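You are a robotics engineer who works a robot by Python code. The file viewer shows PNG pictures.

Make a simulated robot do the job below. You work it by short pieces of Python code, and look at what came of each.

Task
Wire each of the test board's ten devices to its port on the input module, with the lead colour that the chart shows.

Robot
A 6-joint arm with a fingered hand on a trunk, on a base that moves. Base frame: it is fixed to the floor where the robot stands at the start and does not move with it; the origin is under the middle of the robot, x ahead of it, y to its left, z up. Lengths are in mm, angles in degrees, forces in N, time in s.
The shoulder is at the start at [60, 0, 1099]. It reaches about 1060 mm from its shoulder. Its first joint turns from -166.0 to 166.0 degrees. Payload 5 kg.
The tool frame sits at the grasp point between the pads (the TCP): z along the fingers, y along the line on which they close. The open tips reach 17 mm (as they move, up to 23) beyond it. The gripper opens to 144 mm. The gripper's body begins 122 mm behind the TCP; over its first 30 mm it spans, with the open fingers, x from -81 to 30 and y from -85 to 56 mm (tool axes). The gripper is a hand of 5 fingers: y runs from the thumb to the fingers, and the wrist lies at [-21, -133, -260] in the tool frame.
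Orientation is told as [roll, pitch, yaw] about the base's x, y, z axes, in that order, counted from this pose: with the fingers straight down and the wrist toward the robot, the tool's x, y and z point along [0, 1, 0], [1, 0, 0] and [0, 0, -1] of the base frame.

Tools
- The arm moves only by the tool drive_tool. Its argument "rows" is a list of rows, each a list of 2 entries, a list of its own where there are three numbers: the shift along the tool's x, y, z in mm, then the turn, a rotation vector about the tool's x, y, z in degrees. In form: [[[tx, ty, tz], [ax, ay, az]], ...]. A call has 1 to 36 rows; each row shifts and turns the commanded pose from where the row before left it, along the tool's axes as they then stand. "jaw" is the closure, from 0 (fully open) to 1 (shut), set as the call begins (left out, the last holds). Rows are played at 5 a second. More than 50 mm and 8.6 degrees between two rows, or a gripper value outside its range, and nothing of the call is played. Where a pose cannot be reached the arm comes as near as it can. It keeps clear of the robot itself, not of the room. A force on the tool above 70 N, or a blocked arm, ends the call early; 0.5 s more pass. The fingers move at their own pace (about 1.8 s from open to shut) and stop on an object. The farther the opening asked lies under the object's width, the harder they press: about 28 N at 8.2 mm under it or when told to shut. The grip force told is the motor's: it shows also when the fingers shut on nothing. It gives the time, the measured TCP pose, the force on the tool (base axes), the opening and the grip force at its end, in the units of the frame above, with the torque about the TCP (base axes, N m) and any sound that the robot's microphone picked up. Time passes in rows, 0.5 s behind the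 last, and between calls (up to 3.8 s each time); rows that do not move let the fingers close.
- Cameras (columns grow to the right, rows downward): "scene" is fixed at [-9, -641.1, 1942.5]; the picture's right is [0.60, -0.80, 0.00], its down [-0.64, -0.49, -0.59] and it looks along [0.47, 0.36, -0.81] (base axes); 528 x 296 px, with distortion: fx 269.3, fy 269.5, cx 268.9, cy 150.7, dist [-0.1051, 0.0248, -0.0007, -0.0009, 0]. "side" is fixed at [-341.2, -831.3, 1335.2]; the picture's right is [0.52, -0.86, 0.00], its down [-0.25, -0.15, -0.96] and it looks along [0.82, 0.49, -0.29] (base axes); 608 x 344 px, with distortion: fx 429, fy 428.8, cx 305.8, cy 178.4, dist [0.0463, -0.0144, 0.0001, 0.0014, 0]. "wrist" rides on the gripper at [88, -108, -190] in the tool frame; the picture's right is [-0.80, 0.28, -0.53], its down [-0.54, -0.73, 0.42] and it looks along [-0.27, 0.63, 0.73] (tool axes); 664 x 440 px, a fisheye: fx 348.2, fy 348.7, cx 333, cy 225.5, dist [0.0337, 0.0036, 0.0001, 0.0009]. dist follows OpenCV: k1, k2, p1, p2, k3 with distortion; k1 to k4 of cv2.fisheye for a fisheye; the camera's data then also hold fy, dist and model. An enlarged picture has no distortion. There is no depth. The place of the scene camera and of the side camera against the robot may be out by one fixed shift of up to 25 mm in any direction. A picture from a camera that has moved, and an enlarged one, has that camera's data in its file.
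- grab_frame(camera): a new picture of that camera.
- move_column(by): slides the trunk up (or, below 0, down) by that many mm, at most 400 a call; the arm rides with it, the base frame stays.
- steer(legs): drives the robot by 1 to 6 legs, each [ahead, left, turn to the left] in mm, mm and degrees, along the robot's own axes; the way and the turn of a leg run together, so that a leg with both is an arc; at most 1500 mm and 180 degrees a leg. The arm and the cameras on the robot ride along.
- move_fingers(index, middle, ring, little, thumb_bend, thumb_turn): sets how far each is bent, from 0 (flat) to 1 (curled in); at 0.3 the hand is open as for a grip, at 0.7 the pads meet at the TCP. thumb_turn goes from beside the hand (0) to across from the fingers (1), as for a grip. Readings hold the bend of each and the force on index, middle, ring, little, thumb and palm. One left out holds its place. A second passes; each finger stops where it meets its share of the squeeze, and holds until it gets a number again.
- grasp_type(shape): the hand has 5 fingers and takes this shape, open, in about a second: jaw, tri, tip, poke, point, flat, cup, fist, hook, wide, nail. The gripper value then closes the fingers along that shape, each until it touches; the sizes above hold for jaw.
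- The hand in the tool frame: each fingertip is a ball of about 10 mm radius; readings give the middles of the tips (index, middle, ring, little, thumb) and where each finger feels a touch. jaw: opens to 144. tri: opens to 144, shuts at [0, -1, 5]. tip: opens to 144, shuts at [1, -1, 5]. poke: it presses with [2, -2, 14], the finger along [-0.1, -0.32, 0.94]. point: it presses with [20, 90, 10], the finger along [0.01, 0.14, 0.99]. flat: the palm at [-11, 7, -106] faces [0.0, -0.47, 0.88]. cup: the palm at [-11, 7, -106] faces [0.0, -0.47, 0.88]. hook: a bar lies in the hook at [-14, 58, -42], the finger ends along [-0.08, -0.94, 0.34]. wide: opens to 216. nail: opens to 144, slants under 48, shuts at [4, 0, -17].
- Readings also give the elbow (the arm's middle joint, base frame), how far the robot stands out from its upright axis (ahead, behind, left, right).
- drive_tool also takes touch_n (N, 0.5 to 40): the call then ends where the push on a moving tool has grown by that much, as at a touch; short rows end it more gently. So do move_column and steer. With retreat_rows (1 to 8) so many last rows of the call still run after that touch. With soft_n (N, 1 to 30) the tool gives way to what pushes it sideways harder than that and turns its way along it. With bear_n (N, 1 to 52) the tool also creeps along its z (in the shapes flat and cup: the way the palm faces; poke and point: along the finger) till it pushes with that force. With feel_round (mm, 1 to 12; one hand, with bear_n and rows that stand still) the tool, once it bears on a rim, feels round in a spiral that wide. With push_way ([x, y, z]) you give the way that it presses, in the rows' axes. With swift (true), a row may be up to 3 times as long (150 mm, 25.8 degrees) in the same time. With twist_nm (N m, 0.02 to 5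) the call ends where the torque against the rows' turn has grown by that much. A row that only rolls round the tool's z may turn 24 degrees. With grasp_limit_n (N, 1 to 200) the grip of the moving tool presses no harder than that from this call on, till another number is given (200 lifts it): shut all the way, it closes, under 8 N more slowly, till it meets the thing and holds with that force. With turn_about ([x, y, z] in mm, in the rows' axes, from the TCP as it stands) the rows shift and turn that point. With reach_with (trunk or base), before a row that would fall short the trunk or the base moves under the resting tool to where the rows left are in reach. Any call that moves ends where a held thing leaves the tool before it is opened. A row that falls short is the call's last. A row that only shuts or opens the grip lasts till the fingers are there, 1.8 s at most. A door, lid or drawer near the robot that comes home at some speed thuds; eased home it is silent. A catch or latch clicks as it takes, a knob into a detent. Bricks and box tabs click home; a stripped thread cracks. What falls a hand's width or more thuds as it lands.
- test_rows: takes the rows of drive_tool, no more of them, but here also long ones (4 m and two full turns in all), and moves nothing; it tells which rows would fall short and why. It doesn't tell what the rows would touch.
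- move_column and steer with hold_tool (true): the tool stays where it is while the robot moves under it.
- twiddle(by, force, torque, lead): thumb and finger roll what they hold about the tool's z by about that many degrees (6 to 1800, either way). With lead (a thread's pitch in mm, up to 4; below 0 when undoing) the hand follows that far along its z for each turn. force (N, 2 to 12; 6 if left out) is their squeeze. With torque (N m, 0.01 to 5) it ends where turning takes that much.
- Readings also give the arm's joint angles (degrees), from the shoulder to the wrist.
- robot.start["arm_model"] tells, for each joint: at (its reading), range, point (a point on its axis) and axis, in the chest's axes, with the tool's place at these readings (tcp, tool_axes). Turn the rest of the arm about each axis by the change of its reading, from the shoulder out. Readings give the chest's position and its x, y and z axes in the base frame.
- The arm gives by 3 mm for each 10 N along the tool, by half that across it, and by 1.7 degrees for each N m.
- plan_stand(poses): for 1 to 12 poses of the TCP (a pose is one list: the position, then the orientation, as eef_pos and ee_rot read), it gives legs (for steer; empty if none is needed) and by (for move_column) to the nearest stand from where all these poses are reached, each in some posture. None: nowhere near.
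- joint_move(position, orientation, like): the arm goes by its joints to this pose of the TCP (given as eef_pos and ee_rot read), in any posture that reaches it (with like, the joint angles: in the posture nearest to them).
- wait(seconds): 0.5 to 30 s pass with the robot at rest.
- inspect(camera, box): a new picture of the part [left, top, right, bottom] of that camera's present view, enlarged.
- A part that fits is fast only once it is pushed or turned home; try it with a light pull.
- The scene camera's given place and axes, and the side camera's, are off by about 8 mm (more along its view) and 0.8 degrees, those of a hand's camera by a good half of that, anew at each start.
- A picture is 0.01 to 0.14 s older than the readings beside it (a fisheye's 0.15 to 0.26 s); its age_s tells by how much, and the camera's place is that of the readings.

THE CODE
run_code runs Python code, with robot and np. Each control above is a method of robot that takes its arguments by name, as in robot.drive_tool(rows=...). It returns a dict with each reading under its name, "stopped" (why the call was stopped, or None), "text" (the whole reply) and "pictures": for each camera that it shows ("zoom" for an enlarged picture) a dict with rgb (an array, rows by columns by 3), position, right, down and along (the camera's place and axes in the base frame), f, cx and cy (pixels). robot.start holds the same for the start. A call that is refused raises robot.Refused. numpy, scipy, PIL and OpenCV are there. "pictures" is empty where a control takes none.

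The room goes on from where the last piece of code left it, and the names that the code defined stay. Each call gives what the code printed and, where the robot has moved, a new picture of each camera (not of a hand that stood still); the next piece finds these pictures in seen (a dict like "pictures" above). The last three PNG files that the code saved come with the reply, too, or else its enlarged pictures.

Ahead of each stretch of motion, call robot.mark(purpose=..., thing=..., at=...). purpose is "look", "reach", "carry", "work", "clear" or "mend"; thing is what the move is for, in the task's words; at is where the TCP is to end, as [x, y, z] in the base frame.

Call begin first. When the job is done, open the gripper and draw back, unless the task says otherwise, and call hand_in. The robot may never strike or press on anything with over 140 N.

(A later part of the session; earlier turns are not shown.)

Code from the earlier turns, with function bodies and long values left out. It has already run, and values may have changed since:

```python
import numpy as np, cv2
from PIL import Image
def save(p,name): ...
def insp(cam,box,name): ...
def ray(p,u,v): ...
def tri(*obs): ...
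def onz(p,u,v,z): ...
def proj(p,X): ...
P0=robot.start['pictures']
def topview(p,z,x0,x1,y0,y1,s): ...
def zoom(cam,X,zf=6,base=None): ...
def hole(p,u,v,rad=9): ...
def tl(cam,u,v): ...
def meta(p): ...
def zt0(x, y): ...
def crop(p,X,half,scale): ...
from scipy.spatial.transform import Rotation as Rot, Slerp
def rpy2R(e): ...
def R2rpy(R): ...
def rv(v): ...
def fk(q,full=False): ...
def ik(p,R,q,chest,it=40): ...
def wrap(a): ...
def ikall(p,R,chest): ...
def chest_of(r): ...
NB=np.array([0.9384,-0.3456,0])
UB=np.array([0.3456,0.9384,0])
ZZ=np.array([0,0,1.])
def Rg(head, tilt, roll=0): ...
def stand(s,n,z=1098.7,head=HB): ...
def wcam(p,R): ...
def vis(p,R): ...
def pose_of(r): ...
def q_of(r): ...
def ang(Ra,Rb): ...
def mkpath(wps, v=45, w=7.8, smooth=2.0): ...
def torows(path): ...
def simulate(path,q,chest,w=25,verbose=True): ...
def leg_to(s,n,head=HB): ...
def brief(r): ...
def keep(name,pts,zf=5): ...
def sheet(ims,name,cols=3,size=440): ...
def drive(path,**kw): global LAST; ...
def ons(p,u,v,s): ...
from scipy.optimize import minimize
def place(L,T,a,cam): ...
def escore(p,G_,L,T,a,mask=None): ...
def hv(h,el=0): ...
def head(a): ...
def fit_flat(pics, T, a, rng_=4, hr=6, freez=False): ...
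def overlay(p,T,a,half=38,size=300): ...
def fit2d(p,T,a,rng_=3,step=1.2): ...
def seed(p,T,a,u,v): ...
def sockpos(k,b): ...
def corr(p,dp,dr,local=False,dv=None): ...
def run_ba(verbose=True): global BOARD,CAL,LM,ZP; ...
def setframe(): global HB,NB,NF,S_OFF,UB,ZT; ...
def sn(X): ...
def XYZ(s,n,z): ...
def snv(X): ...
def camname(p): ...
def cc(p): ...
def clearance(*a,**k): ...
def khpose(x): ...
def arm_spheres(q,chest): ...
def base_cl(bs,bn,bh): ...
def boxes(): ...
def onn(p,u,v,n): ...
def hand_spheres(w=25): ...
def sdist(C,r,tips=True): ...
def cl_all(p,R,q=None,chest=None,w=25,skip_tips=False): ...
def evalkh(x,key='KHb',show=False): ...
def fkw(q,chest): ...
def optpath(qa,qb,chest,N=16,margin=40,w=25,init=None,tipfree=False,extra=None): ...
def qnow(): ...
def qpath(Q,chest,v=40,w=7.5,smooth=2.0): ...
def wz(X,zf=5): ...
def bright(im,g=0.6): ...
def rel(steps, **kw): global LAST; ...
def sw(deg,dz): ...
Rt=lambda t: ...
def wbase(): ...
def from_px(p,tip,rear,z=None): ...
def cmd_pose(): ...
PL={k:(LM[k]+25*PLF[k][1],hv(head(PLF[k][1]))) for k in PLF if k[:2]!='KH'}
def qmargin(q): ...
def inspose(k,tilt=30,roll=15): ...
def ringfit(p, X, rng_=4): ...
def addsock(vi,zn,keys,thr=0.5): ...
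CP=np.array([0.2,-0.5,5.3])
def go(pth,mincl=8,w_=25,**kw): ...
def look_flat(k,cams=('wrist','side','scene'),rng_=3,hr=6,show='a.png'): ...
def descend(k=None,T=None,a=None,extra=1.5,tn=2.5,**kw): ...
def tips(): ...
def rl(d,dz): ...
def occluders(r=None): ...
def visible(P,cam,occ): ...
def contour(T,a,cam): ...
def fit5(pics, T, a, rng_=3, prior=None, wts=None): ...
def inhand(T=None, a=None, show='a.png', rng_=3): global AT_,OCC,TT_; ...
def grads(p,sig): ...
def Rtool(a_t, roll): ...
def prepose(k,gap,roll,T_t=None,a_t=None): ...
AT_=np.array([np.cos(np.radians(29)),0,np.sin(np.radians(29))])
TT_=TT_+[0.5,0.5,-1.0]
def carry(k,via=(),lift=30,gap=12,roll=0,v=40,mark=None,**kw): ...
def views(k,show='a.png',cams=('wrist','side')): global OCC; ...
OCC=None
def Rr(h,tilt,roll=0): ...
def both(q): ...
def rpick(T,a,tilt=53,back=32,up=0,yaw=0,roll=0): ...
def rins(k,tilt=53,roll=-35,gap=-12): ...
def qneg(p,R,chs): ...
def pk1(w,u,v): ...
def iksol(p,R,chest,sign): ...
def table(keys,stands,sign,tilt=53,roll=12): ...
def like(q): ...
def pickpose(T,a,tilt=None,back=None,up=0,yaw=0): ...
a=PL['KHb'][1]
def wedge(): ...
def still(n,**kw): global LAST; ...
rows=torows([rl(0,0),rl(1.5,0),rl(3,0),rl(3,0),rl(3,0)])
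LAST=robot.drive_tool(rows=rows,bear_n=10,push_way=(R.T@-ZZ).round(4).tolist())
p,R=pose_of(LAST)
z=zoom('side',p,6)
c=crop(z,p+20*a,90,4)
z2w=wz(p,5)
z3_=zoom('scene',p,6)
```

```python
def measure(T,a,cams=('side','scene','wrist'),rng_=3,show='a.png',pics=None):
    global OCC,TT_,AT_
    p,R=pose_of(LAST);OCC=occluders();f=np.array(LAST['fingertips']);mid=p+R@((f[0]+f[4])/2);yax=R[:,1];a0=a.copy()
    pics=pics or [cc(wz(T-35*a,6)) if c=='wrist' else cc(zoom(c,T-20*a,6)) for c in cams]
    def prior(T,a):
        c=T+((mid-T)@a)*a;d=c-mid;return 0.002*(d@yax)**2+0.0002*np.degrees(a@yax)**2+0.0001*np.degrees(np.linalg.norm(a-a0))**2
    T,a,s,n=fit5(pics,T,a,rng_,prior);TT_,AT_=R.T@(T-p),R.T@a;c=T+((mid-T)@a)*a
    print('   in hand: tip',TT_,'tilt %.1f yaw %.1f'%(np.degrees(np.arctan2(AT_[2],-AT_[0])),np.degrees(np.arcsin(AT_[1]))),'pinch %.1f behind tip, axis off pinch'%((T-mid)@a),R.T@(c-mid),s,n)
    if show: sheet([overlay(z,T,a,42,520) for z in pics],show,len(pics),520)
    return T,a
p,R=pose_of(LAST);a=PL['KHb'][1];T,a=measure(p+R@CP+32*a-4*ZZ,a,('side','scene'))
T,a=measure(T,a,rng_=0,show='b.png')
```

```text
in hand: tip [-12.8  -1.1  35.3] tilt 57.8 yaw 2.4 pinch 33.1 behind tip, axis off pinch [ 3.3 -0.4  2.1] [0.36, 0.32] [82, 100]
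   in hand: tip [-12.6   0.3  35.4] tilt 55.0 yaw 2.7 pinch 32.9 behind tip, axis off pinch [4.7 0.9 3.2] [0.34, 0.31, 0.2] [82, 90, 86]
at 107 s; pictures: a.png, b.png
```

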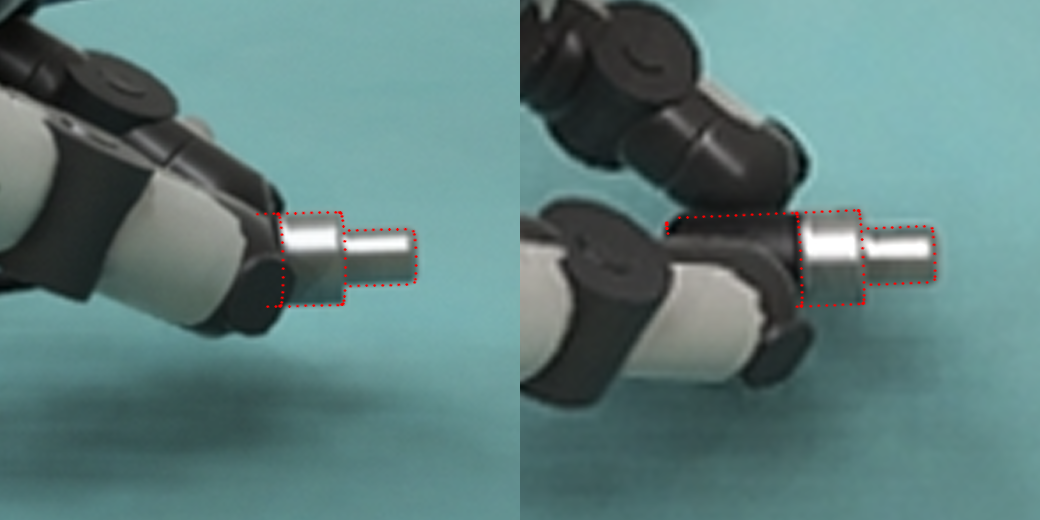

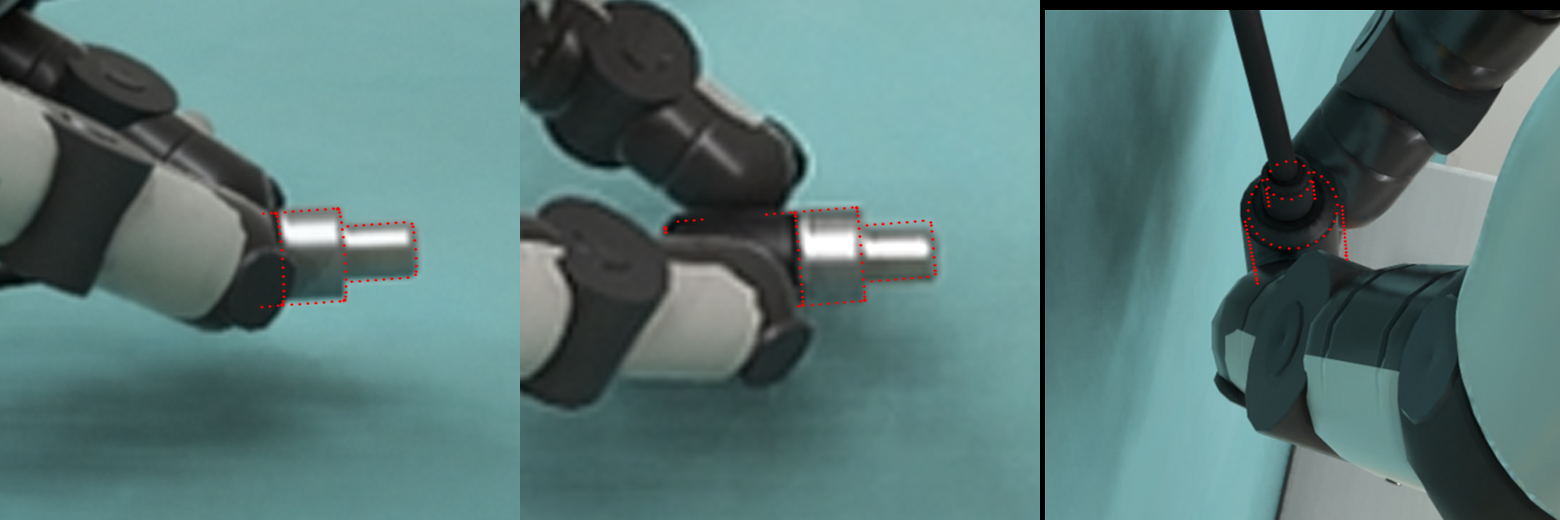

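```python
T,a=measure(p+R@[-12.8,-1.1,35.3],R@np.array([-np.cos(np.radians(57.8)),0.04,np.sin(np.radians(57.8))]),('side','scene'),0,show=None)
def Rtool(a_t,roll):
    y=np.array([0,1.,0]);y-=(y@a_t)*a_t;y/=np.linalg.norm(y);Bt=np.stack([a_t,y,np.cross(a_t,y)],1)
    return rv(NB*roll)@np.stack([NB,UB,ZZ],1)@Bt.T
def align_pic(z,k):
    # shift a corrected picture so that the sockets seen in it match the board model
    i=int(k[1:]);cand=[k[0]+str(j) for j in range(max(1,i-2),min(10,i+2)+1)]+([('D' if k[0]=='P' else 'P')+str(j) for j in range(1,11)]);H,W=z['rgb'].shape[:2];sh=[]
    for c in cand:
        if c in DONE: continue
        X=sockpos(c,BOARD);u,v=proj(z,X)[0];s=z['f']/((X-z['position'])@z['along'])
        if not(12*s<u<W-12*s and 12*s<v<H-12*s) or np.linalg.norm(X-sockpos(k,BOARD))>150: continue
        if OCC is not None and visible(np.array([X+d for d in (8*UB,-8*UB,8*ZZ,-8*ZZ)]),z['position'],OCC).sum()<3: continue
        uv,x,sc_=ringfit(z,X,3.6)
        if sc_>0.33: sh.append((uv-[u,v],x,sc_,c))
    q=dict(z)
    if sh:
        d=np.median([s[0] for s in sh],0);q['cx']=z['cx']+d[0];q['cy']=z['cy']+d[1]
    print('   sockets',camname_c(z),[(s[3],s[1].round(1).tolist(),round(float(s[2]),2)) for s in sh])
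    return q
def camname_c(z): return min(('scene','side','wrist'),key=lambda k:np.linalg.norm(z['position']-P0[k]['position']) if k!='wrist' else 100)
DONE=set()
def at_socket(k,cams=('side','scene'),rng_=3,show='a.png'):
    global OCC
    p,R=pose_of(LAST);OCC=occluders();X=sockpos(k,BOARD)
    pics=[align_pic(cc(zoom(c,X-12*NB,6)),k) for c in cams]
    T,a=measure(p+R@TT_,R@AT_,rng_=rng_,show=None,pics=pics)
    d=sn(T)-sn(X);print('   tip minus socket (s,n,z)',d,'axis: right %.1f up %.1f deg'%(-np.degrees(a@UB),np.degrees(a[2])))
    ims=[]
    for z in pics:
        s=z['f']/((T-z['position'])@z['along']);c=crop(z,T-8*a,42*s,600/(84*s));im=np.ascontiguousarray(c['rgb']);cam=z['position']
        t=np.linspace(0,2*np.pi,24,endpoint=False)
        for P,col in ((place(contour(T,a,cam),T,a,cam)[0],(255,0,0)),(X+9.3*(np.cos(t)[:,None]*UB+np.sin(t)[:,None]*ZZ),(0,255,0))):
            for u,v in proj(c,P): cv2.circle(im,(int(round(u*8)),int(round(v*8))),7,col,-1,cv2.LINE_AA,3)
        ims.append(im)
    if show: sheet(ims,show,len(ims),600)
    return T,a
carry('P1',lift=12,gap=10,mark='black lead to port 1');wedge()
if not LAST['stopped']: T,a=at_socket('P1')
```

```text
in hand: tip [-12.8  -1.1  35.2] tilt 58.2 yaw 2.4 pinch 33.0 behind tip, axis off pinch [ 3.  -0.4  1.9] [0.37, 0.32] [82, 100]
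rows 10 ik True q end [ 11.6  44.1 108.3 -50.2 -58.9 -26. ] limit margin 18 (J3) min|J5| 56 max step 16 clear 48 table #25
t 109.9 stopped None | sn [-180.5  784.6  903.6] rpy [-58.2, 0.1, 67.8] | F [0.2, -0.4, 0.1] M [0.03, -0.01, 0.02] | w 5.3 grip 3.9 ff [3.7, 0.1, 0.1, 0.0, 3.7, 0.0] | q [ 11.7  44.  108.5 -50.3 -59.  -26. ]
   err [ 2.2 -0.4  1.1] 0.1
   touch [[2.3, 5.6, 6.6], None, None, None, [2.9, -8.2, 6.6]]
   tips [ 1.2 12.7  6.4] [  1.4 -17.    4.2] height [49.3 50.4]
   touch-tip [ 1.1 -7.1  0.2] [1.5 8.8 2.4] tips apart 29.8
   sockets side [('P1', [0.0, 0.0], 0.85), ('P2', [0.1, -0.0], 0.9), ('P3', [0.0, 0.0], 0.92)]
   sockets scene [('P1', [-0.2, 0.0], 0.84), ('P2', [-0.2, -0.1], 0.83), ('P3', [-0.4, 0.1], 0.85), ('D3', [0.3, -0.2], 0.43), ('D4', [0.5, -0.1], 0.65)]
   in hand: tip [-12.1  -1.6  36. ] tilt 57.7 yaw 0.8 pinch 33.2 behind tip, axis off pinch [4.3 0.1 2.7] [0.54, 0.49] [55, 79]
   tip minus socket (s,n,z) [  2.7 -10.    0. ] axis: right 1.6 up 0.5 deg
at 110 s; pictures: scene, wrist, side, a.png
```

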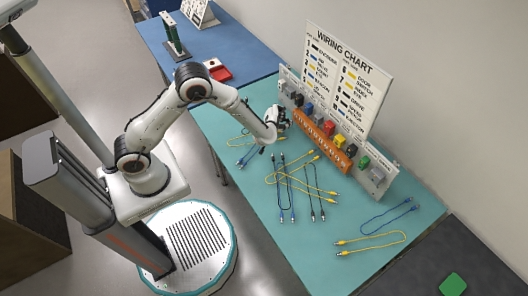

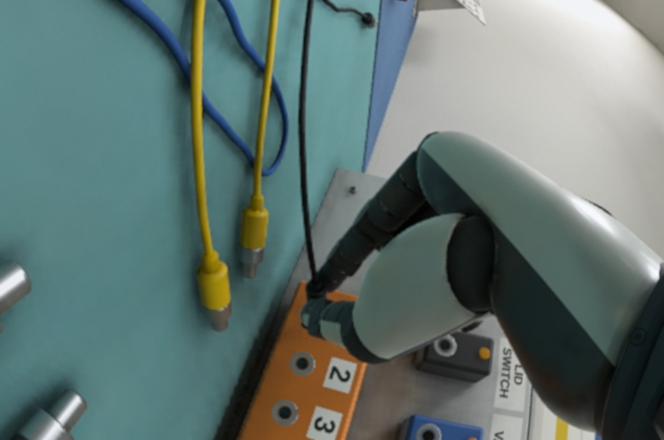

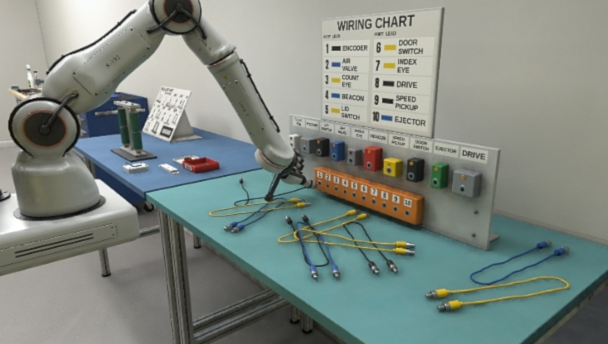

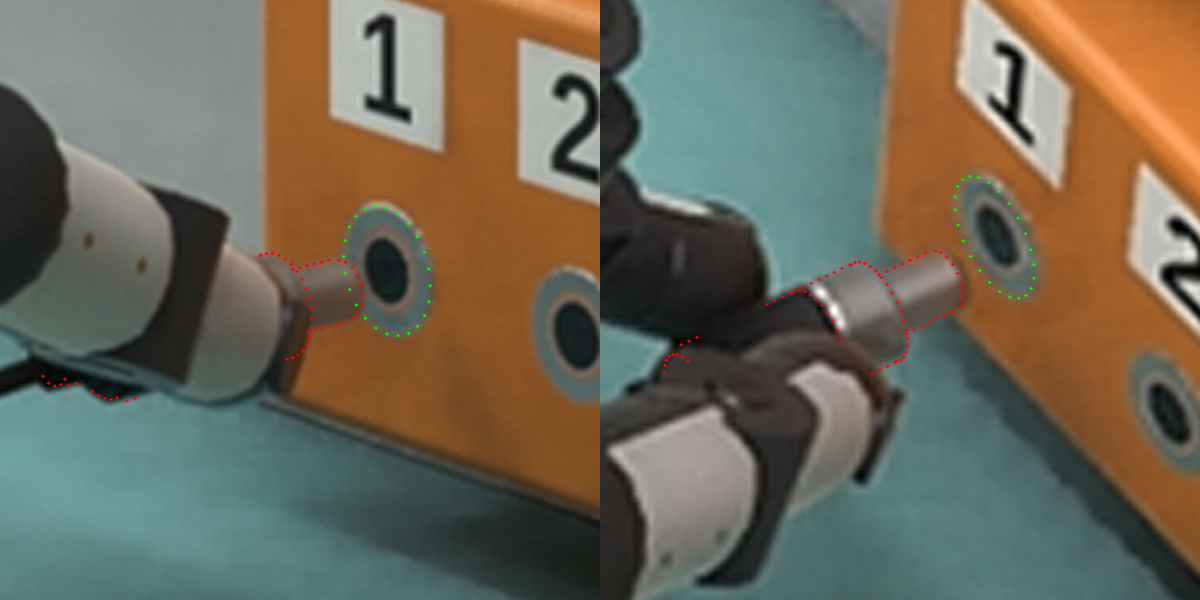

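```python
def enter(k,T,a,depth=8,tn=3,step=1.5,**kw):
    # line the pin up while closing the gap, then slide it straight in
    p,R=pose_of(LAST);X=sockpos(k,BOARD);gap=(X-T)@NB;w_=np.cross(a,NB);lat=(X-T)-gap*NB
    n1=max(2,int(np.ceil(max((gap-2.5)/3,np.linalg.norm(lat)/2,np.degrees(np.linalg.norm(w_))/2))));g1=min(gap,2.5)
    def at(t,adv): M=Rot.from_rotvec(w_*t).as_matrix();return (T+lat*t+adv*NB+M@(p-T),M@R)
    pth=[at(min(1,1.3*i/n1),(gap-g1)*i/n1) for i in range(n1+1)]
    pth+=[at(1,gap+d) for d in np.arange(-g1+step,depth+0.01,step)]
    go(pth,w_=12,touch_n=tn,**kw)
    p2,R2=pose_of(LAST);print('   tip by the readings',sn(p2+R2@R.T@(T-p))-sn(X));wedge()
robot.mark(purpose='work',thing='black lead into port 1',at=prepose('P1',-12,0)[0].round().tolist())
enter('P1',T,a)
T,a=at_socket('P1',rng_=1.5)
```

```text
rows 10 ik True q end [ 11.8  45.6 103.9 -54.9 -58.2 -21.9] limit margin 39 (J3) min|J5| 58 max step 1 clear 39 devices #8
t 112.3 stopped stopped in row 10: the force on the tool changed by as much as was asked; the commanded pose now lies on the row's line, as far along as the tool got | sn [-183.5  798.8  903.6] rpy [-57.7, -0.3, 69.3] | F [-1.7, -0.8, -0.4] M [0.01, 0.05, -0.01] | w 6.2 grip 6.0 ff [6.0, 0.0, 0.0, 0.0, 5.9, 0.0] | q [ 11.7  45.4 104.8 -53.9 -58.7 -22.4]
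   err [-1.4 -3.8 -0.3] 0.44
   touch [[2.8, 6.5, 6.7], None, None, None, [1.8, -7.8, 6.1]]
   tip by the readings [-1.3  4.2 -0.3]
   touch-tip [ 1.9 -5.9  0.5] [0.4 9.2 1.9] tips apart 29.5
   sockets side [('P1', [1.0, -0.5], 0.57), ('P2', [0.1, -0.0], 0.9), ('P3', [0.0, 0.0], 0.91)]
   sockets scene [('P1', [0.4, -0.5], 0.55), ('P2', [-0.3, -0.1], 0.83), ('P3', [-0.4, 0.0], 0.85), ('D3', [0.4, -0.0], 0.43), ('D4', [0.4, -0.1], 0.69)]
   in hand: tip [-11.5  -2.2  34.6] tilt 58.6 yaw 0.8 pinch 31.7 behind tip, axis off pinch [ 3.8 -0.3  2.3] [0.44, 0.42] [50, 77]
   tip minus socket (s,n,z) [-0.8  2.7 -0. ] axis: right 0.1 up -0.9 deg
at 113 s; pictures: scene, wrist, side, a.png
```

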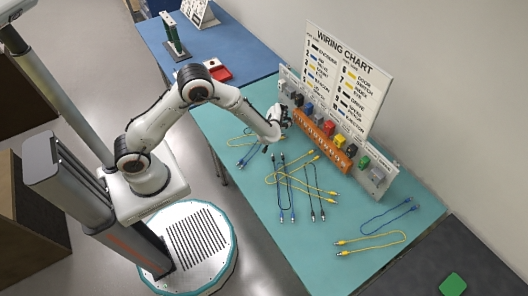

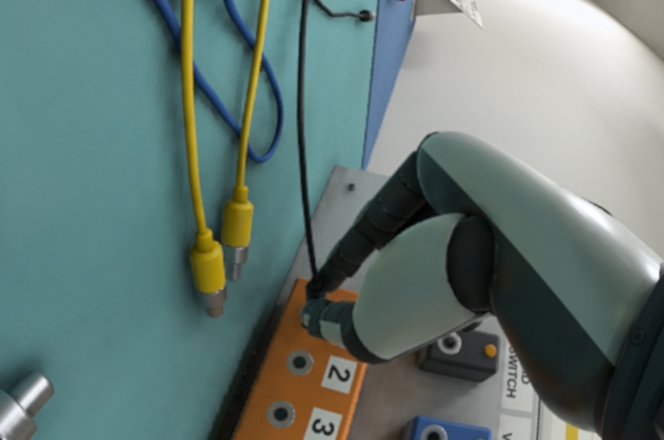

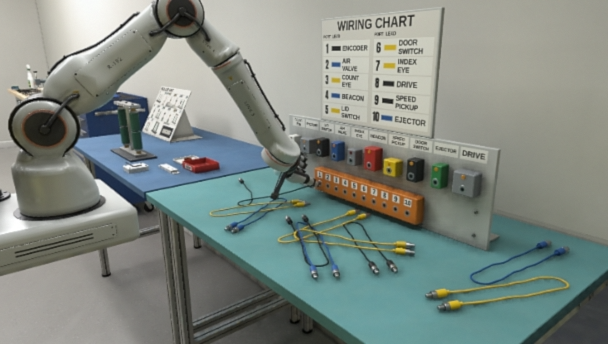

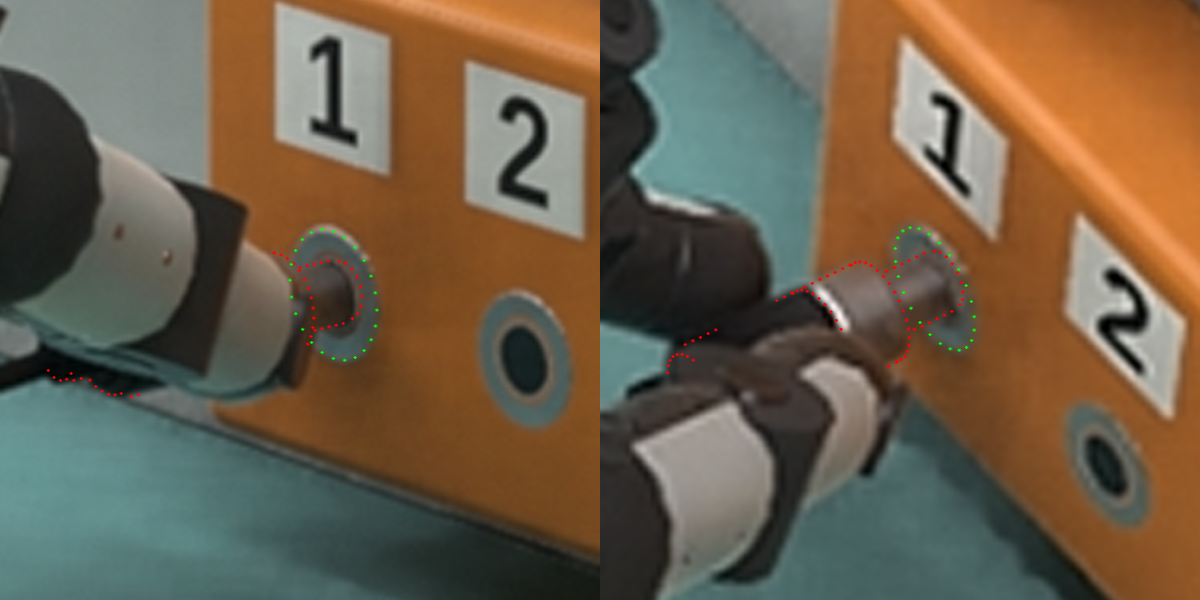

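```python
rel([-0.4*UB+0.5*NB,-0.4*UB+1.0*NB]+[1.3*NB]*8,grasp_limit_n=20,touch_n=14);wedge();print(LAST['text'])
print('force s,n,z',np.array(LAST['force'])@np.stack([-UB,NB,ZZ],1))
T,a=at_socket('P1',rng_=3)
```

```text
t 116.8 stopped stopped in row 10: the force on the tool changed by as much as was asked; the commanded pose now lies on the row's line, as far along as the tool got | sn [-182.9  803.4  904.2] rpy [-57.3, -0.5, 69.2] | F [-4.5, -0.4, 0.5] M [-0.02, 0.02, -0.01] | w 5.5 grip 20.1 ff [18.9, 0.1, 0.0, 0.0, 21.0, 0.0] | q [ 11.7  45.8 103.8 -54.9 -58.2 -21.1]
   touch [[3.8, 6.4, 7.1], None, None, None, [3.6, -8.1, 6.3]]
   touch-tip [ 1.8 -5.1  1.6] [2.6 7.3 1.7] tips apart 26.9
time_s: 116.8
eef_pos: [803.1, -140.8, 904.2]
ee_rot: [-57.3, -0.5, 69.2]
force: [-4.5, -0.4, 0.5]
moment: [-0.02, 0.02, -0.01]
width: 5.5
grip_force: 20.1
shape: tip
bend: [0.67, 1.0, 1.0, 1.0, 0.67, 1.0]
finger forces: [18.9, 0.1, 0.0, 0.0, 21.0, 0.0]
fingertips: [[2.0, 11.5, 5.5], [-12.5, -2.6, -83.4], [-34.8, -6.7, -92.5], [-52.8, -8.3, -99.7], [1.0, -15.4, 4.6]]
touch: [[3.8, 6.4, 7.1], -, -, -, [3.6, -8.1, 6.3]]
joint angles: [11.7, 45.8, 0.0, 103.8, -54.9, -58.2, -21.1]
elbow: [353.9, -63.2, 1394.2]
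joints allow a turn about the tool's z of: [250.0, -80.0]
trunk travel left (down, up): [-586.0, 4.0]
robot x, y, heading: [57.3, 102.6, -19.9]
stands out: [804.0, 319.0, 319.0, 319.0]
chest position: [59.4, 103.0, 1176.0]
chest axes: [[0.9401, -0.3409, -0.001], [0.3409, 0.9401, -0.0001], [0.001, -0.0002, 1.0]]
stopped in row 10: the force on the tool changed by as much as was asked; the commanded pose now lies on the row's line, as far along as the tool got
force s,n,z [ 1.9 -4.1  0.5]
   sockets side [('P1', [1.2, -0.6], 0.5), ('P2', [0.1, -0.0], 0.91), ('P3', [0.0, 0.0], 0.91)]
   sockets scene [('P1', [0.7, -0.5], 0.54), ('P2', [-0.2, -0.1], 0.83), ('P3', [-0.3, 0.1], 0.85), ('D3', [0.4, 0.1], 0.43), ('D4', [0.5, -0.1], 0.69)]
   in hand: tip [-11.2  -2.2  32. ] tilt 55.2 yaw 1.9 pinch 29.4 behind tip, axis off pinch [ 4.  -1.2  2.8] [0.46, 0.39] [51, 64]
   tip minus socket (s,n,z) [-0.2  4.8  1.5] axis: right -0.9 up 2.1 deg
at 117 s; pictures: scene, wrist, side, a.png
```

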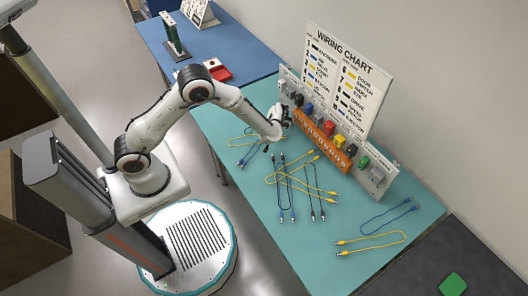

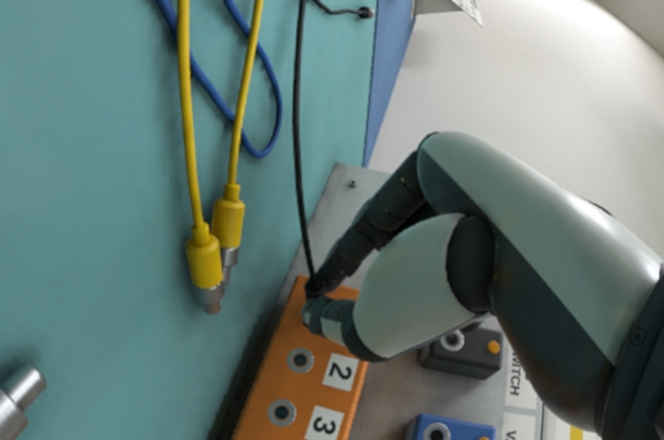

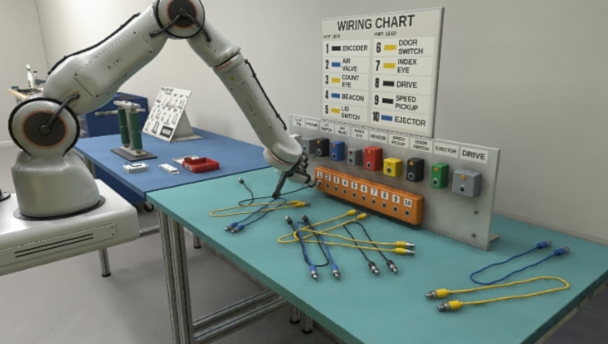

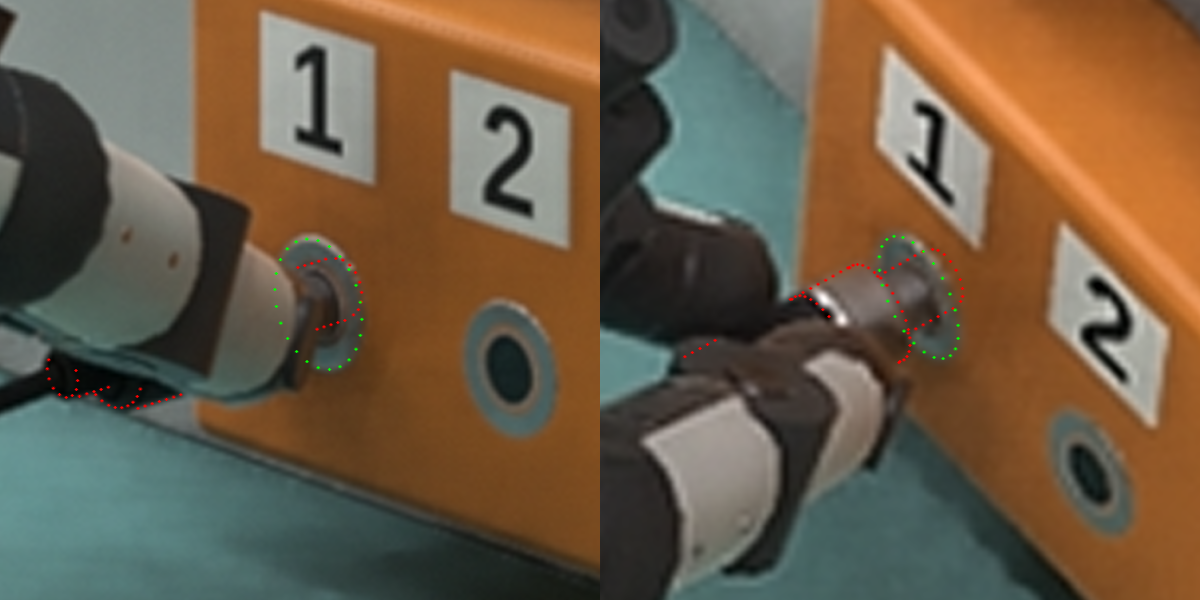

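```python
def recentre(k,T,a,back=34,jaw=0.84):
    # the socket holds the started plug: open, put the pinch on its axis
    p,R=pose_of(LAST);f=np.array(LAST['fingertips']);c=T-back*a;d=c-(p+R@np.array([0.6,-0.8,5.2]));print('   shift',snv(p+d)[0]-sn(p))
    rel([0*d,0*d,0.3*d,0.4*d,0.3*d],jaw=jaw);tips()
recentre('P1',T,a)
p,R=pose_of(LAST);TT_,AT_=R.T@(T-p),R.T@a
T,a=at_socket('P1',rng_=3)
```

```text
shift [ 2.3 -5.  -5.8]
t 119.5 stopped None | sn [-180.7  799.1  898.3] rpy [-57.8, -0.1, 69.2] | F [0.8, 0.7, -0.1] M [0.0, 0.05, 0.02] | w 23.0 grip 0.1 ff [0.1, 0.0, 0.0, 0.0, 0.1, 0.1] | q [ 12.1  46.2 104.4 -54.  -58.9 -22.9]
   tips [ 1.  21.8  6.1] [  0.2 -23.1   4.3] height [44.4 45.9]
   sockets side [('P2', [0.1, -0.1], 0.91), ('P3', [0.0, 0.0], 0.91)]
   sockets scene [('P1', [0.6, -0.4], 0.54), ('P2', [-0.0, 0.2], 0.81), ('P3', [-0.3, 0.0], 0.85), ('D3', [0.3, -0.3], 0.42), ('D4', [0.4, -0.1], 0.66)]
   in hand: tip [-18.2  -0.2  32.2] tilt 57.5 yaw 1.9 pinch 32.9 behind tip, axis off pinch [-1.2 -0.6 -0.7] [0.42, 0.4] [31, 121]
   tip minus socket (s,n,z) [0.1 4.5 1.7] axis: right -0.9 up 0.3 deg
at 120 s; pictures: scene, wrist, side, a.png
```

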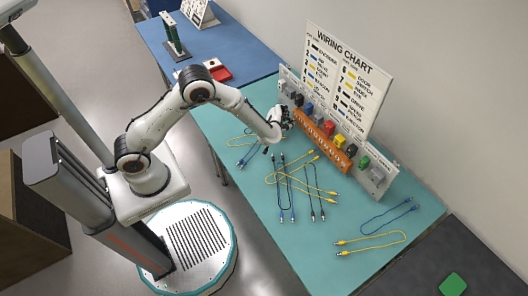

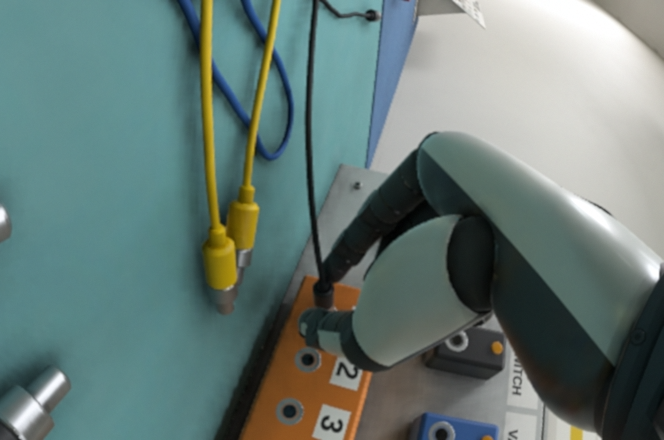

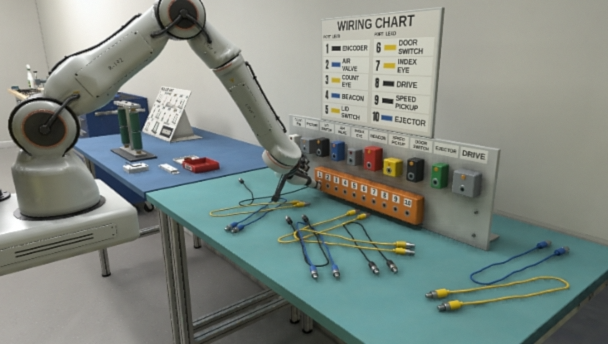

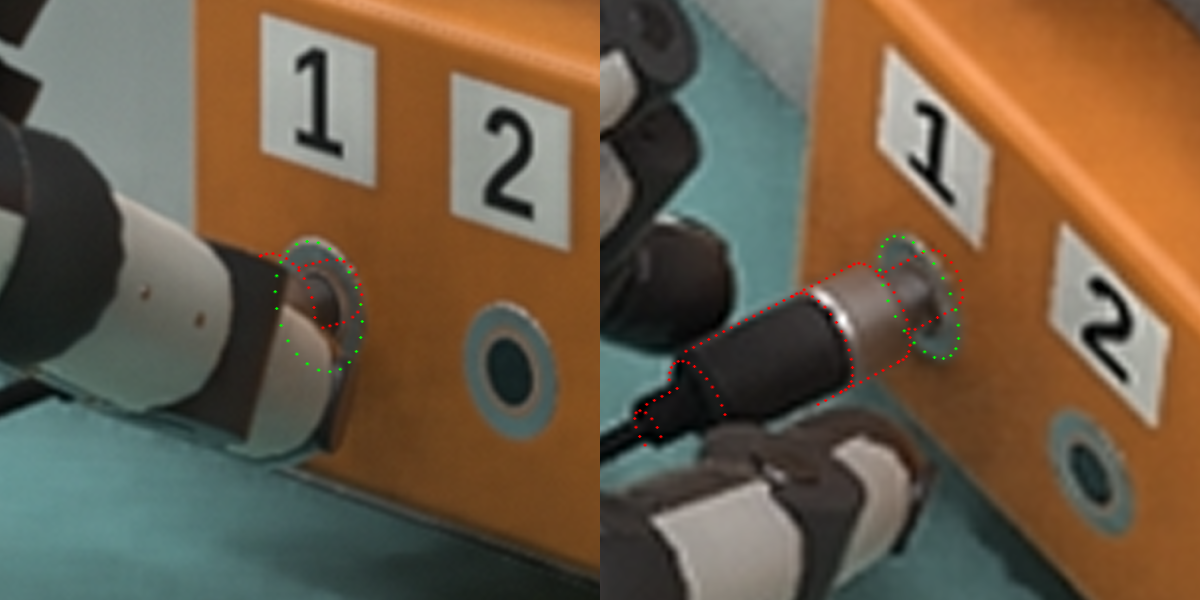

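```python
def fsn(): return np.array(LAST['force'])@np.stack([-UB,NB,ZZ],1)
still(3,jaw=1.0,grasp_limit_n=28);tips();wedge();print('F',fsn())
p0_,_=pose_of(LAST)
rel([1.5*NB]*12,touch_n=28);wedge();print('F',fsn(),'advance',sn(pose_of(LAST)[0])-sn(p0_))
p,R=pose_of(LAST);T,a=at_socket('P1',rng_=4.5)
```

```text
t 121.5 stopped None | sn [-180.2  797.9  897.8] rpy [-57.7, 0.0, 69.2] | F [-0.8, 1.0, -0.1] M [-0.02, 0.03, 0.01] | w 8.1 grip 28.3 ff [27.1, 0.1, 0.0, 0.1, 26.8, 0.0] | q [ 12.1  46.2 104.5 -53.9 -58.9 -22.9]
   touch [[0.7, 7.1, 6.2], None, None, None, [0.0, -6.8, 3.5]]
   tips [ 2.  12.6  5.7] [ -1.1 -14.6   3.2] height [43.2 47.2]
   touch-tip [-1.3 -5.5  0.5] [1.1 7.8 0.3] tips apart 27.5
F [-0.7 -1.1 -0.1]
t 124.5 stopped stopped in row 12: the force on the tool changed by as much as was asked; the commanded pose now lies on the row's line, as far along as the tool got | sn [-180.2  800.9  895.9] rpy [-57.1, -0.1, 69.4] | F [-8.8, 2.2, 2.3] M [-0.01, 0.03, -0.01] | w 8.7 grip 27.8 ff [29.4, 0.0, 0.0, 0.0, 30.1, 0.0] | q [ 12.   46.5 103.6 -55.1 -58.4 -21.6]
   touch [[0.9, 6.9, 5.6], None, None, None, [0.5, -7.5, 3.7]]
   touch-tip [-1.1 -5.7 -0.1] [1.4 9.4 0.3] tips apart 29.7
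F [ 0.9 -9.   2.3] advance [-0.   3.  -1.9]
   sockets side [('P2', [0.1, -0.0], 0.89), ('P3', [0.0, 0.0], 0.91)]
   sockets scene [('P1', [1.3, -0.2], 0.51), ('P2', [0.1, 0.1], 0.82), ('P3', [-0.3, 0.1], 0.84), ('D3', [0.4, -0.1], 0.43), ('D4', [0.5, -0.1], 0.66)]
   in hand: tip [-25.3   1.2  36.1] tilt 53.7 yaw 4.3 pinch 40.9 behind tip, axis off pinch [-1.7  0.3 -1.3] [0.4, 0.34] [60, 110]
   tip minus socket (s,n,z) [-0.8 13.4  2.7] axis: right -3.4 up 3.4 deg
at 124 s; pictures: scene, wrist, side, a.png
```

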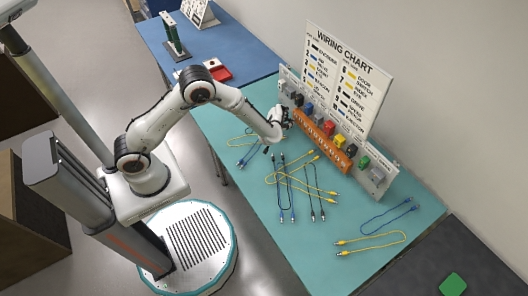

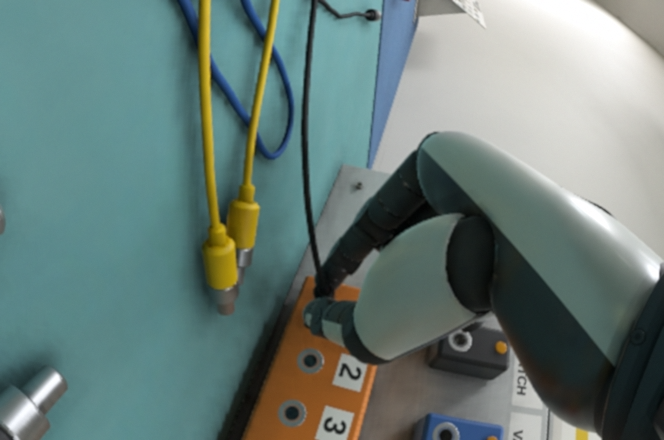

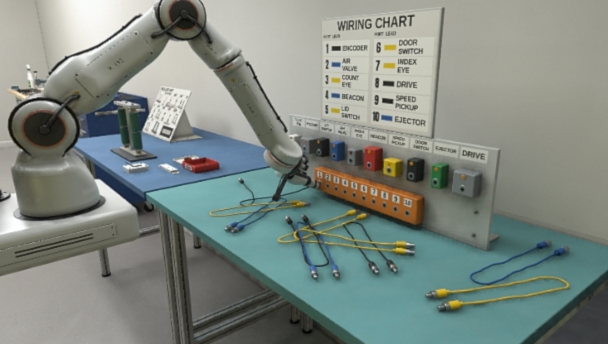

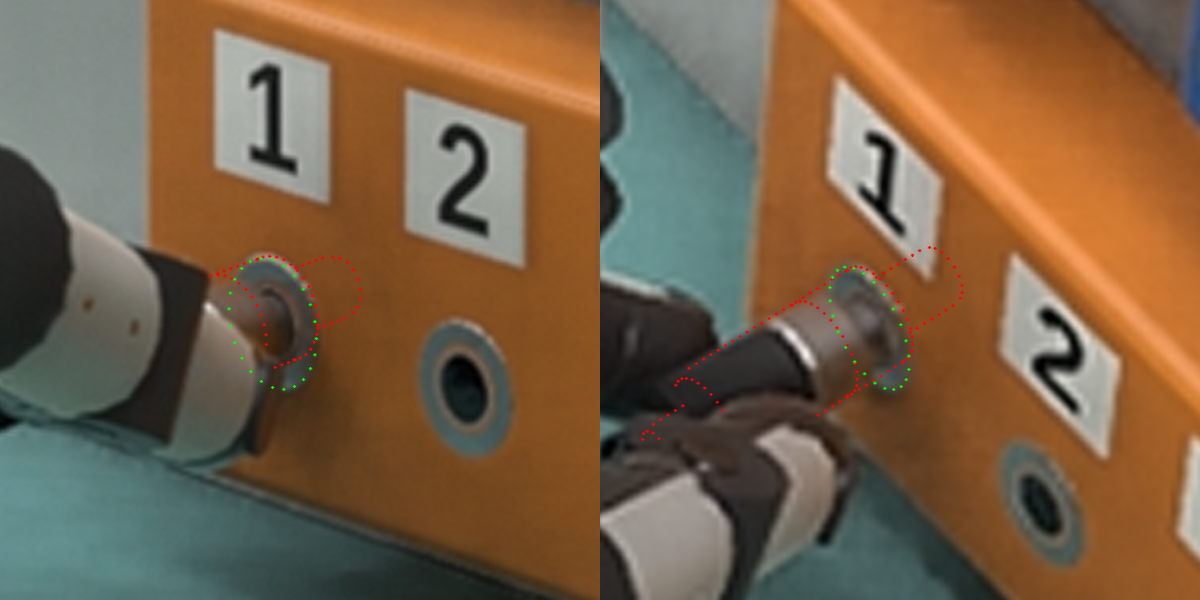

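```python
_contour2=contour
def contour(T,a,cam):
    L=_contour2(T,a,cam);P=place(L,T,a,cam)[0];ok=P@NB<NF-0.8
    if T@NB>NF+30 or ok.sum()<3: return L
    return L[0][ok],L[1][ok]
def depth(k,cams=('scene','side'),show='a.png',occ=True):
    global OCC
    OCC=occluders() if occ else None;X=sockpos(k,BOARD);pics=[align_pic(cc(zoom(c,X-12*NB,6)),k) for c in cams];out=[];ims=[]
    for z in pics:
        s=z['f']/((X-z['position'])@z['along']);G_=grads(z,max(0.8,0.3*s));ds=np.arange(0,13.1,0.25);cam=z['position'];sc_=[]
        for d in ds:
            T=X+d*NB;L=contour(T,NB,cam);m=L[0][:,0]<-18
            sc_.append(max(escore(z,G_,(L[0][m],L[1][m]),T+e,NB) for e in (0*ZZ,0.4*ZZ,-0.4*ZZ)) if m.sum()>8 else 0)
        d=ds[int(np.argmax(sc_))];out.append((float(d),round(float(max(sc_)),2)))
        c=crop(z,X-15*NB,36*s,700/(72*s));im=np.ascontiguousarray(c['rgb']);T=X+d*NB
        for u,v in proj(c,place(contour(T,NB,cam),T,NB,cam)[0])[::2]: cv2.circle(im,(int(round(u*8)),int(round(v*8))),8,(255,0,0),-1,cv2.LINE_AA,3)
        ims.append(im)
    print('   depth',k,dict(zip(cams,out)))
    if show: sheet(ims,show,len(ims),700)
    return out
depth('P1')
z=wz(sockpos('P3',BOARD),6);c=crop(cc(z),sockpos('P3',BOARD),110,3);Image.fromarray(bright(c['rgb'],0.5)).save('b.png')
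z=wz(pose_of(LAST)[0],5);Image.fromarray(bright(z['rgb'],0.7)).save('c.png')
```

```text
sockets scene [('P1', [1.3, -0.2], 0.52), ('P2', [0.1, 0.1], 0.82), ('P3', [-0.3, 0.1], 0.84), ('D3', [0.4, -0.0], 0.43), ('D4', [0.5, -0.1], 0.67)]
   sockets side [('P2', [0.1, 0.0], 0.88), ('P3', [0.0, 0.0], 0.91)]
   depth P1 {'scene': (11.75, 0.28), 'side': (13.0, 0.35)}
at 124 s; pictures: a.png, b.png, c.png
```

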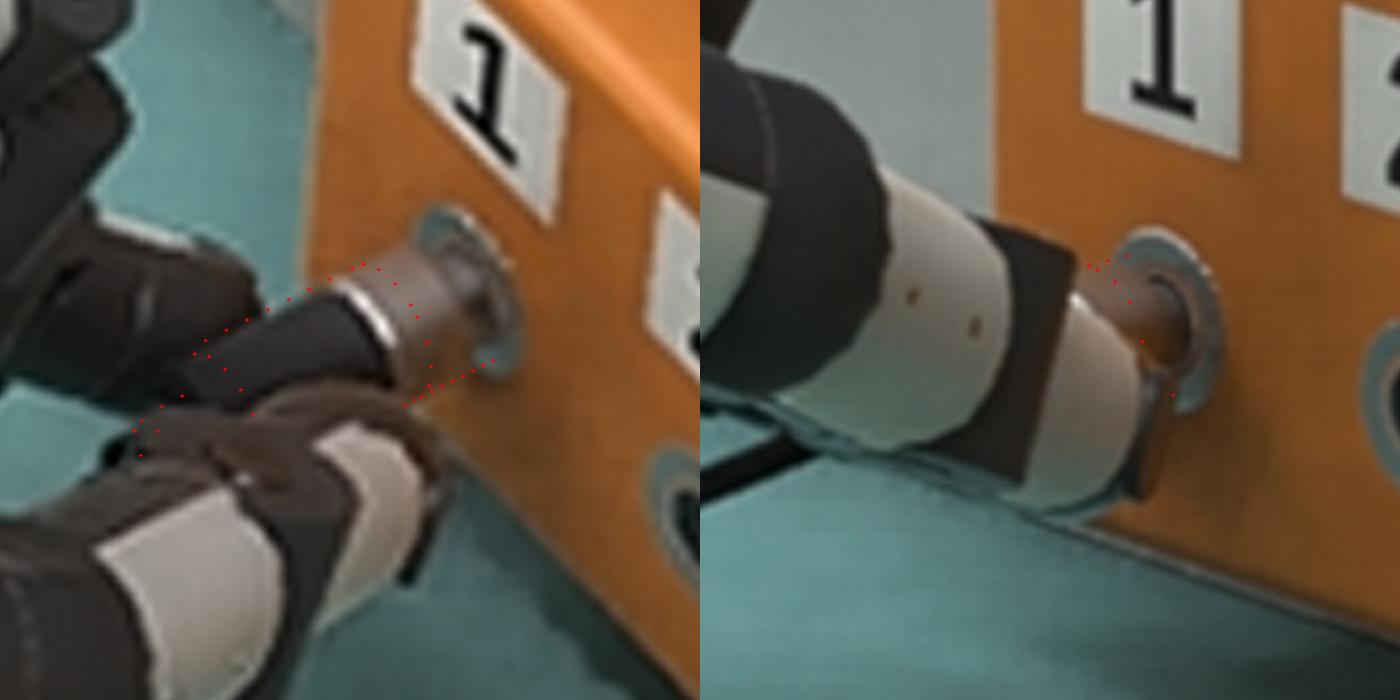

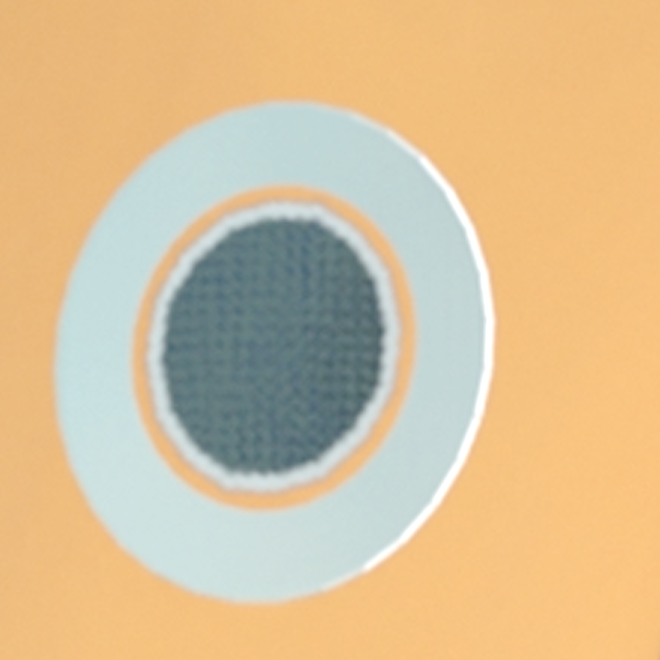

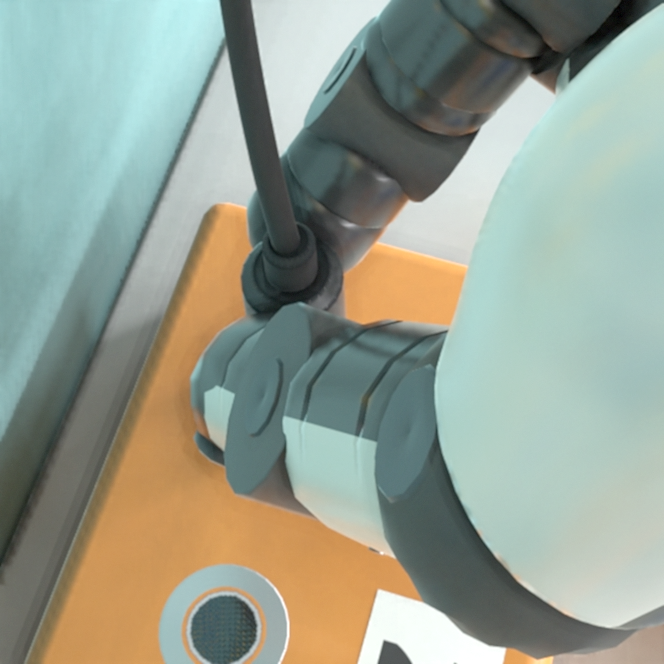

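```python
def seated(k,cams=('scene','wrist','side'),show='a.png',d0=None,occ=True):
    # plug with its pin in the socket: depth and two tilts about the mouth
    global OCC
    OCC=occluders() if occ else None;X=sockpos(k,BOARD);DONE_=set(DONE);DONE.add(k)
    pics=[align_pic(cc(wz(X-20*NB,3.6) if c=='wrist' else zoom(c,X-12*NB,6)),k) for c in cams];DONE.clear();DONE.update(DONE_)
    sc=[z['f']/((X-25*NB-z['position'])@z['along']) for z in pics]
    def pose(x): a=NB+(-x[1]*UB+x[2]*ZZ)/35;a/=np.linalg.norm(a);return X+1.5*NB+(x[0]-1.5)*a,a
    Ls=[]
    for z in pics:
        L=contour(X+7*NB,NB,z['position']);m=L[0][:,0]<-16;Ls.append((L[0][m],L[1][m]))
    W=np.array([min(len(L[0]),80) if len(L[0])>6 else 0 for L in Ls],float);W/=W.sum()
    def f(x,Gs): T,a=pose(x);return -sum(w*escore(z,g,L,T,a) for w,z,g,L in zip(W,pics,Gs,Ls) if w>0)
    Gs=[grads(z,max(0.8,0.45*s)) for z,s in zip(pics,sc)];g=np.arange(-3,3.1,1.0)
    x=np.array(min(([d,i,j] for d in (np.arange(1,13.1,1.0) if d0 is None else d0) for i in g for j in g),key=lambda x:f(x,Gs)))
    Gs=[grads(z,max(0.8,0.25*s)) for z,s in zip(pics,sc)]
    x=minimize(f,x,args=(Gs,),method='Nelder-Mead',options=dict(initial_simplex=np.vstack([x,x+np.eye(3)*0.4]),xatol=0.02,fatol=1e-5)).x;T,a=pose(x)
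    print('   %s depth %.1f, axis right %.1f up %.1f deg'%(k,x[0],np.degrees(x[1]/35),np.degrees(x[2]/35)),[round(float(escore(z,g,L,T,a)),2) if w>0 else 0 for w,z,g,L in zip(W,pics,Gs,Ls)],[len(L[0]) for L in Ls])
    if show: sheet([overlay(z,T,a,38,520) for z in pics],show,len(pics),520)
    return T,a
T,a=seated('P1')
p,R=pose_of(LAST);print('pinch minus socket axis',sn(p+R@(np.array(LAST['fingertips'])[[0,4]].mean(0)))-sn(sockpos('P1',BOARD)))
```

```text
sockets scene [('P2', [0.1, 0.1], 0.82), ('P3', [-0.3, 0.1], 0.85), ('D3', [0.4, -0.1], 0.43), ('D4', [0.5, -0.1], 0.67)]
   sockets wrist [('P2', [-2.2, 0.1], 0.92)]
   sockets side [('P2', [0.1, -0.0], 0.89), ('P3', [0.0, -0.0], 0.92)]
   P1 depth 10.1, axis right 1.3 up 3.5 deg [0.31, 0.38, 0] [63, 70, 0]
pinch minus socket axis [  2.  -27.2  -1.9]
at 124 s; pictures: a.png
```

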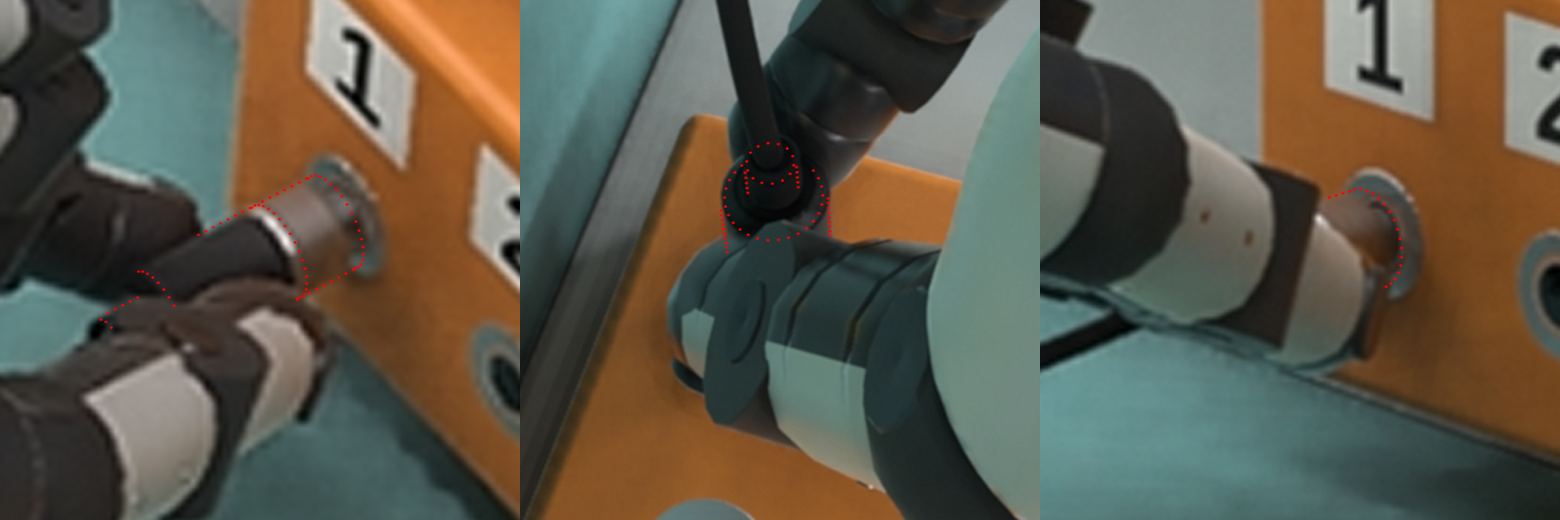

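```python
p0_,R=pose_of(LAST)
rel([1.0*ZZ-0.2*UB,0.9*ZZ-0.2*UB]+[0*ZZ]*6,bear_n=28,push_way=(R.T@NB).round(4).tolist());wedge();print('F',fsn(),'advance',sn(pose_of(LAST)[0])-sn(p0_));print(LAST['text'].split('\n')[-2:])
T,a=seated('P1')
```

```text
t 126.2 stopped None | sn [-180.6  806.7  898.1] rpy [-57.2, -0.1, 69.7] | F [-26.0, 9.8, 1.6] M [-0.02, 0.1, 0.02] | w 8.9 grip 27.9 ff [32.7, 0.0, 0.1, 0.0, 33.0, 0.0] | q [ 11.9  47.2 101.9 -56.2 -58.1 -20.5]
    heard snap
   touch [[1.9, 6.2, 5.6], None, None, None, [1.4, -8.4, 4.0]]
   touch-tip [-0.1 -6.4 -0.1] [1.7 7.  0.4] tips apart 28.2
F [ -0.4 -27.8   1.6] advance [-0.4  5.8  2.2]
['chest axes: [[0.9401, -0.3408, 0.0006], [0.3408, 0.9401, -0.0002], [-0.0005, 0.0004, 1.0]]', 'heard: snap']
   sockets scene [('P2', [-0.0, 0.1], 0.82), ('P3', [-0.3, 0.1], 0.85), ('D3', [0.4, -0.2], 0.43), ('D4', [0.5, -0.1], 0.65)]
   sockets wrist [('P2', [-2.2, 1.0], 0.93)]
   sockets side [('P2', [0.0, -0.0], 0.88), ('P3', [0.0, 0.0], 0.91)]
   P1 depth 8.5, axis right -1.1 up -0.7 deg [0.3, 0.46, 0] [38, 76, 0]
at 126 s; pictures: scene, wrist, side, a.png
```

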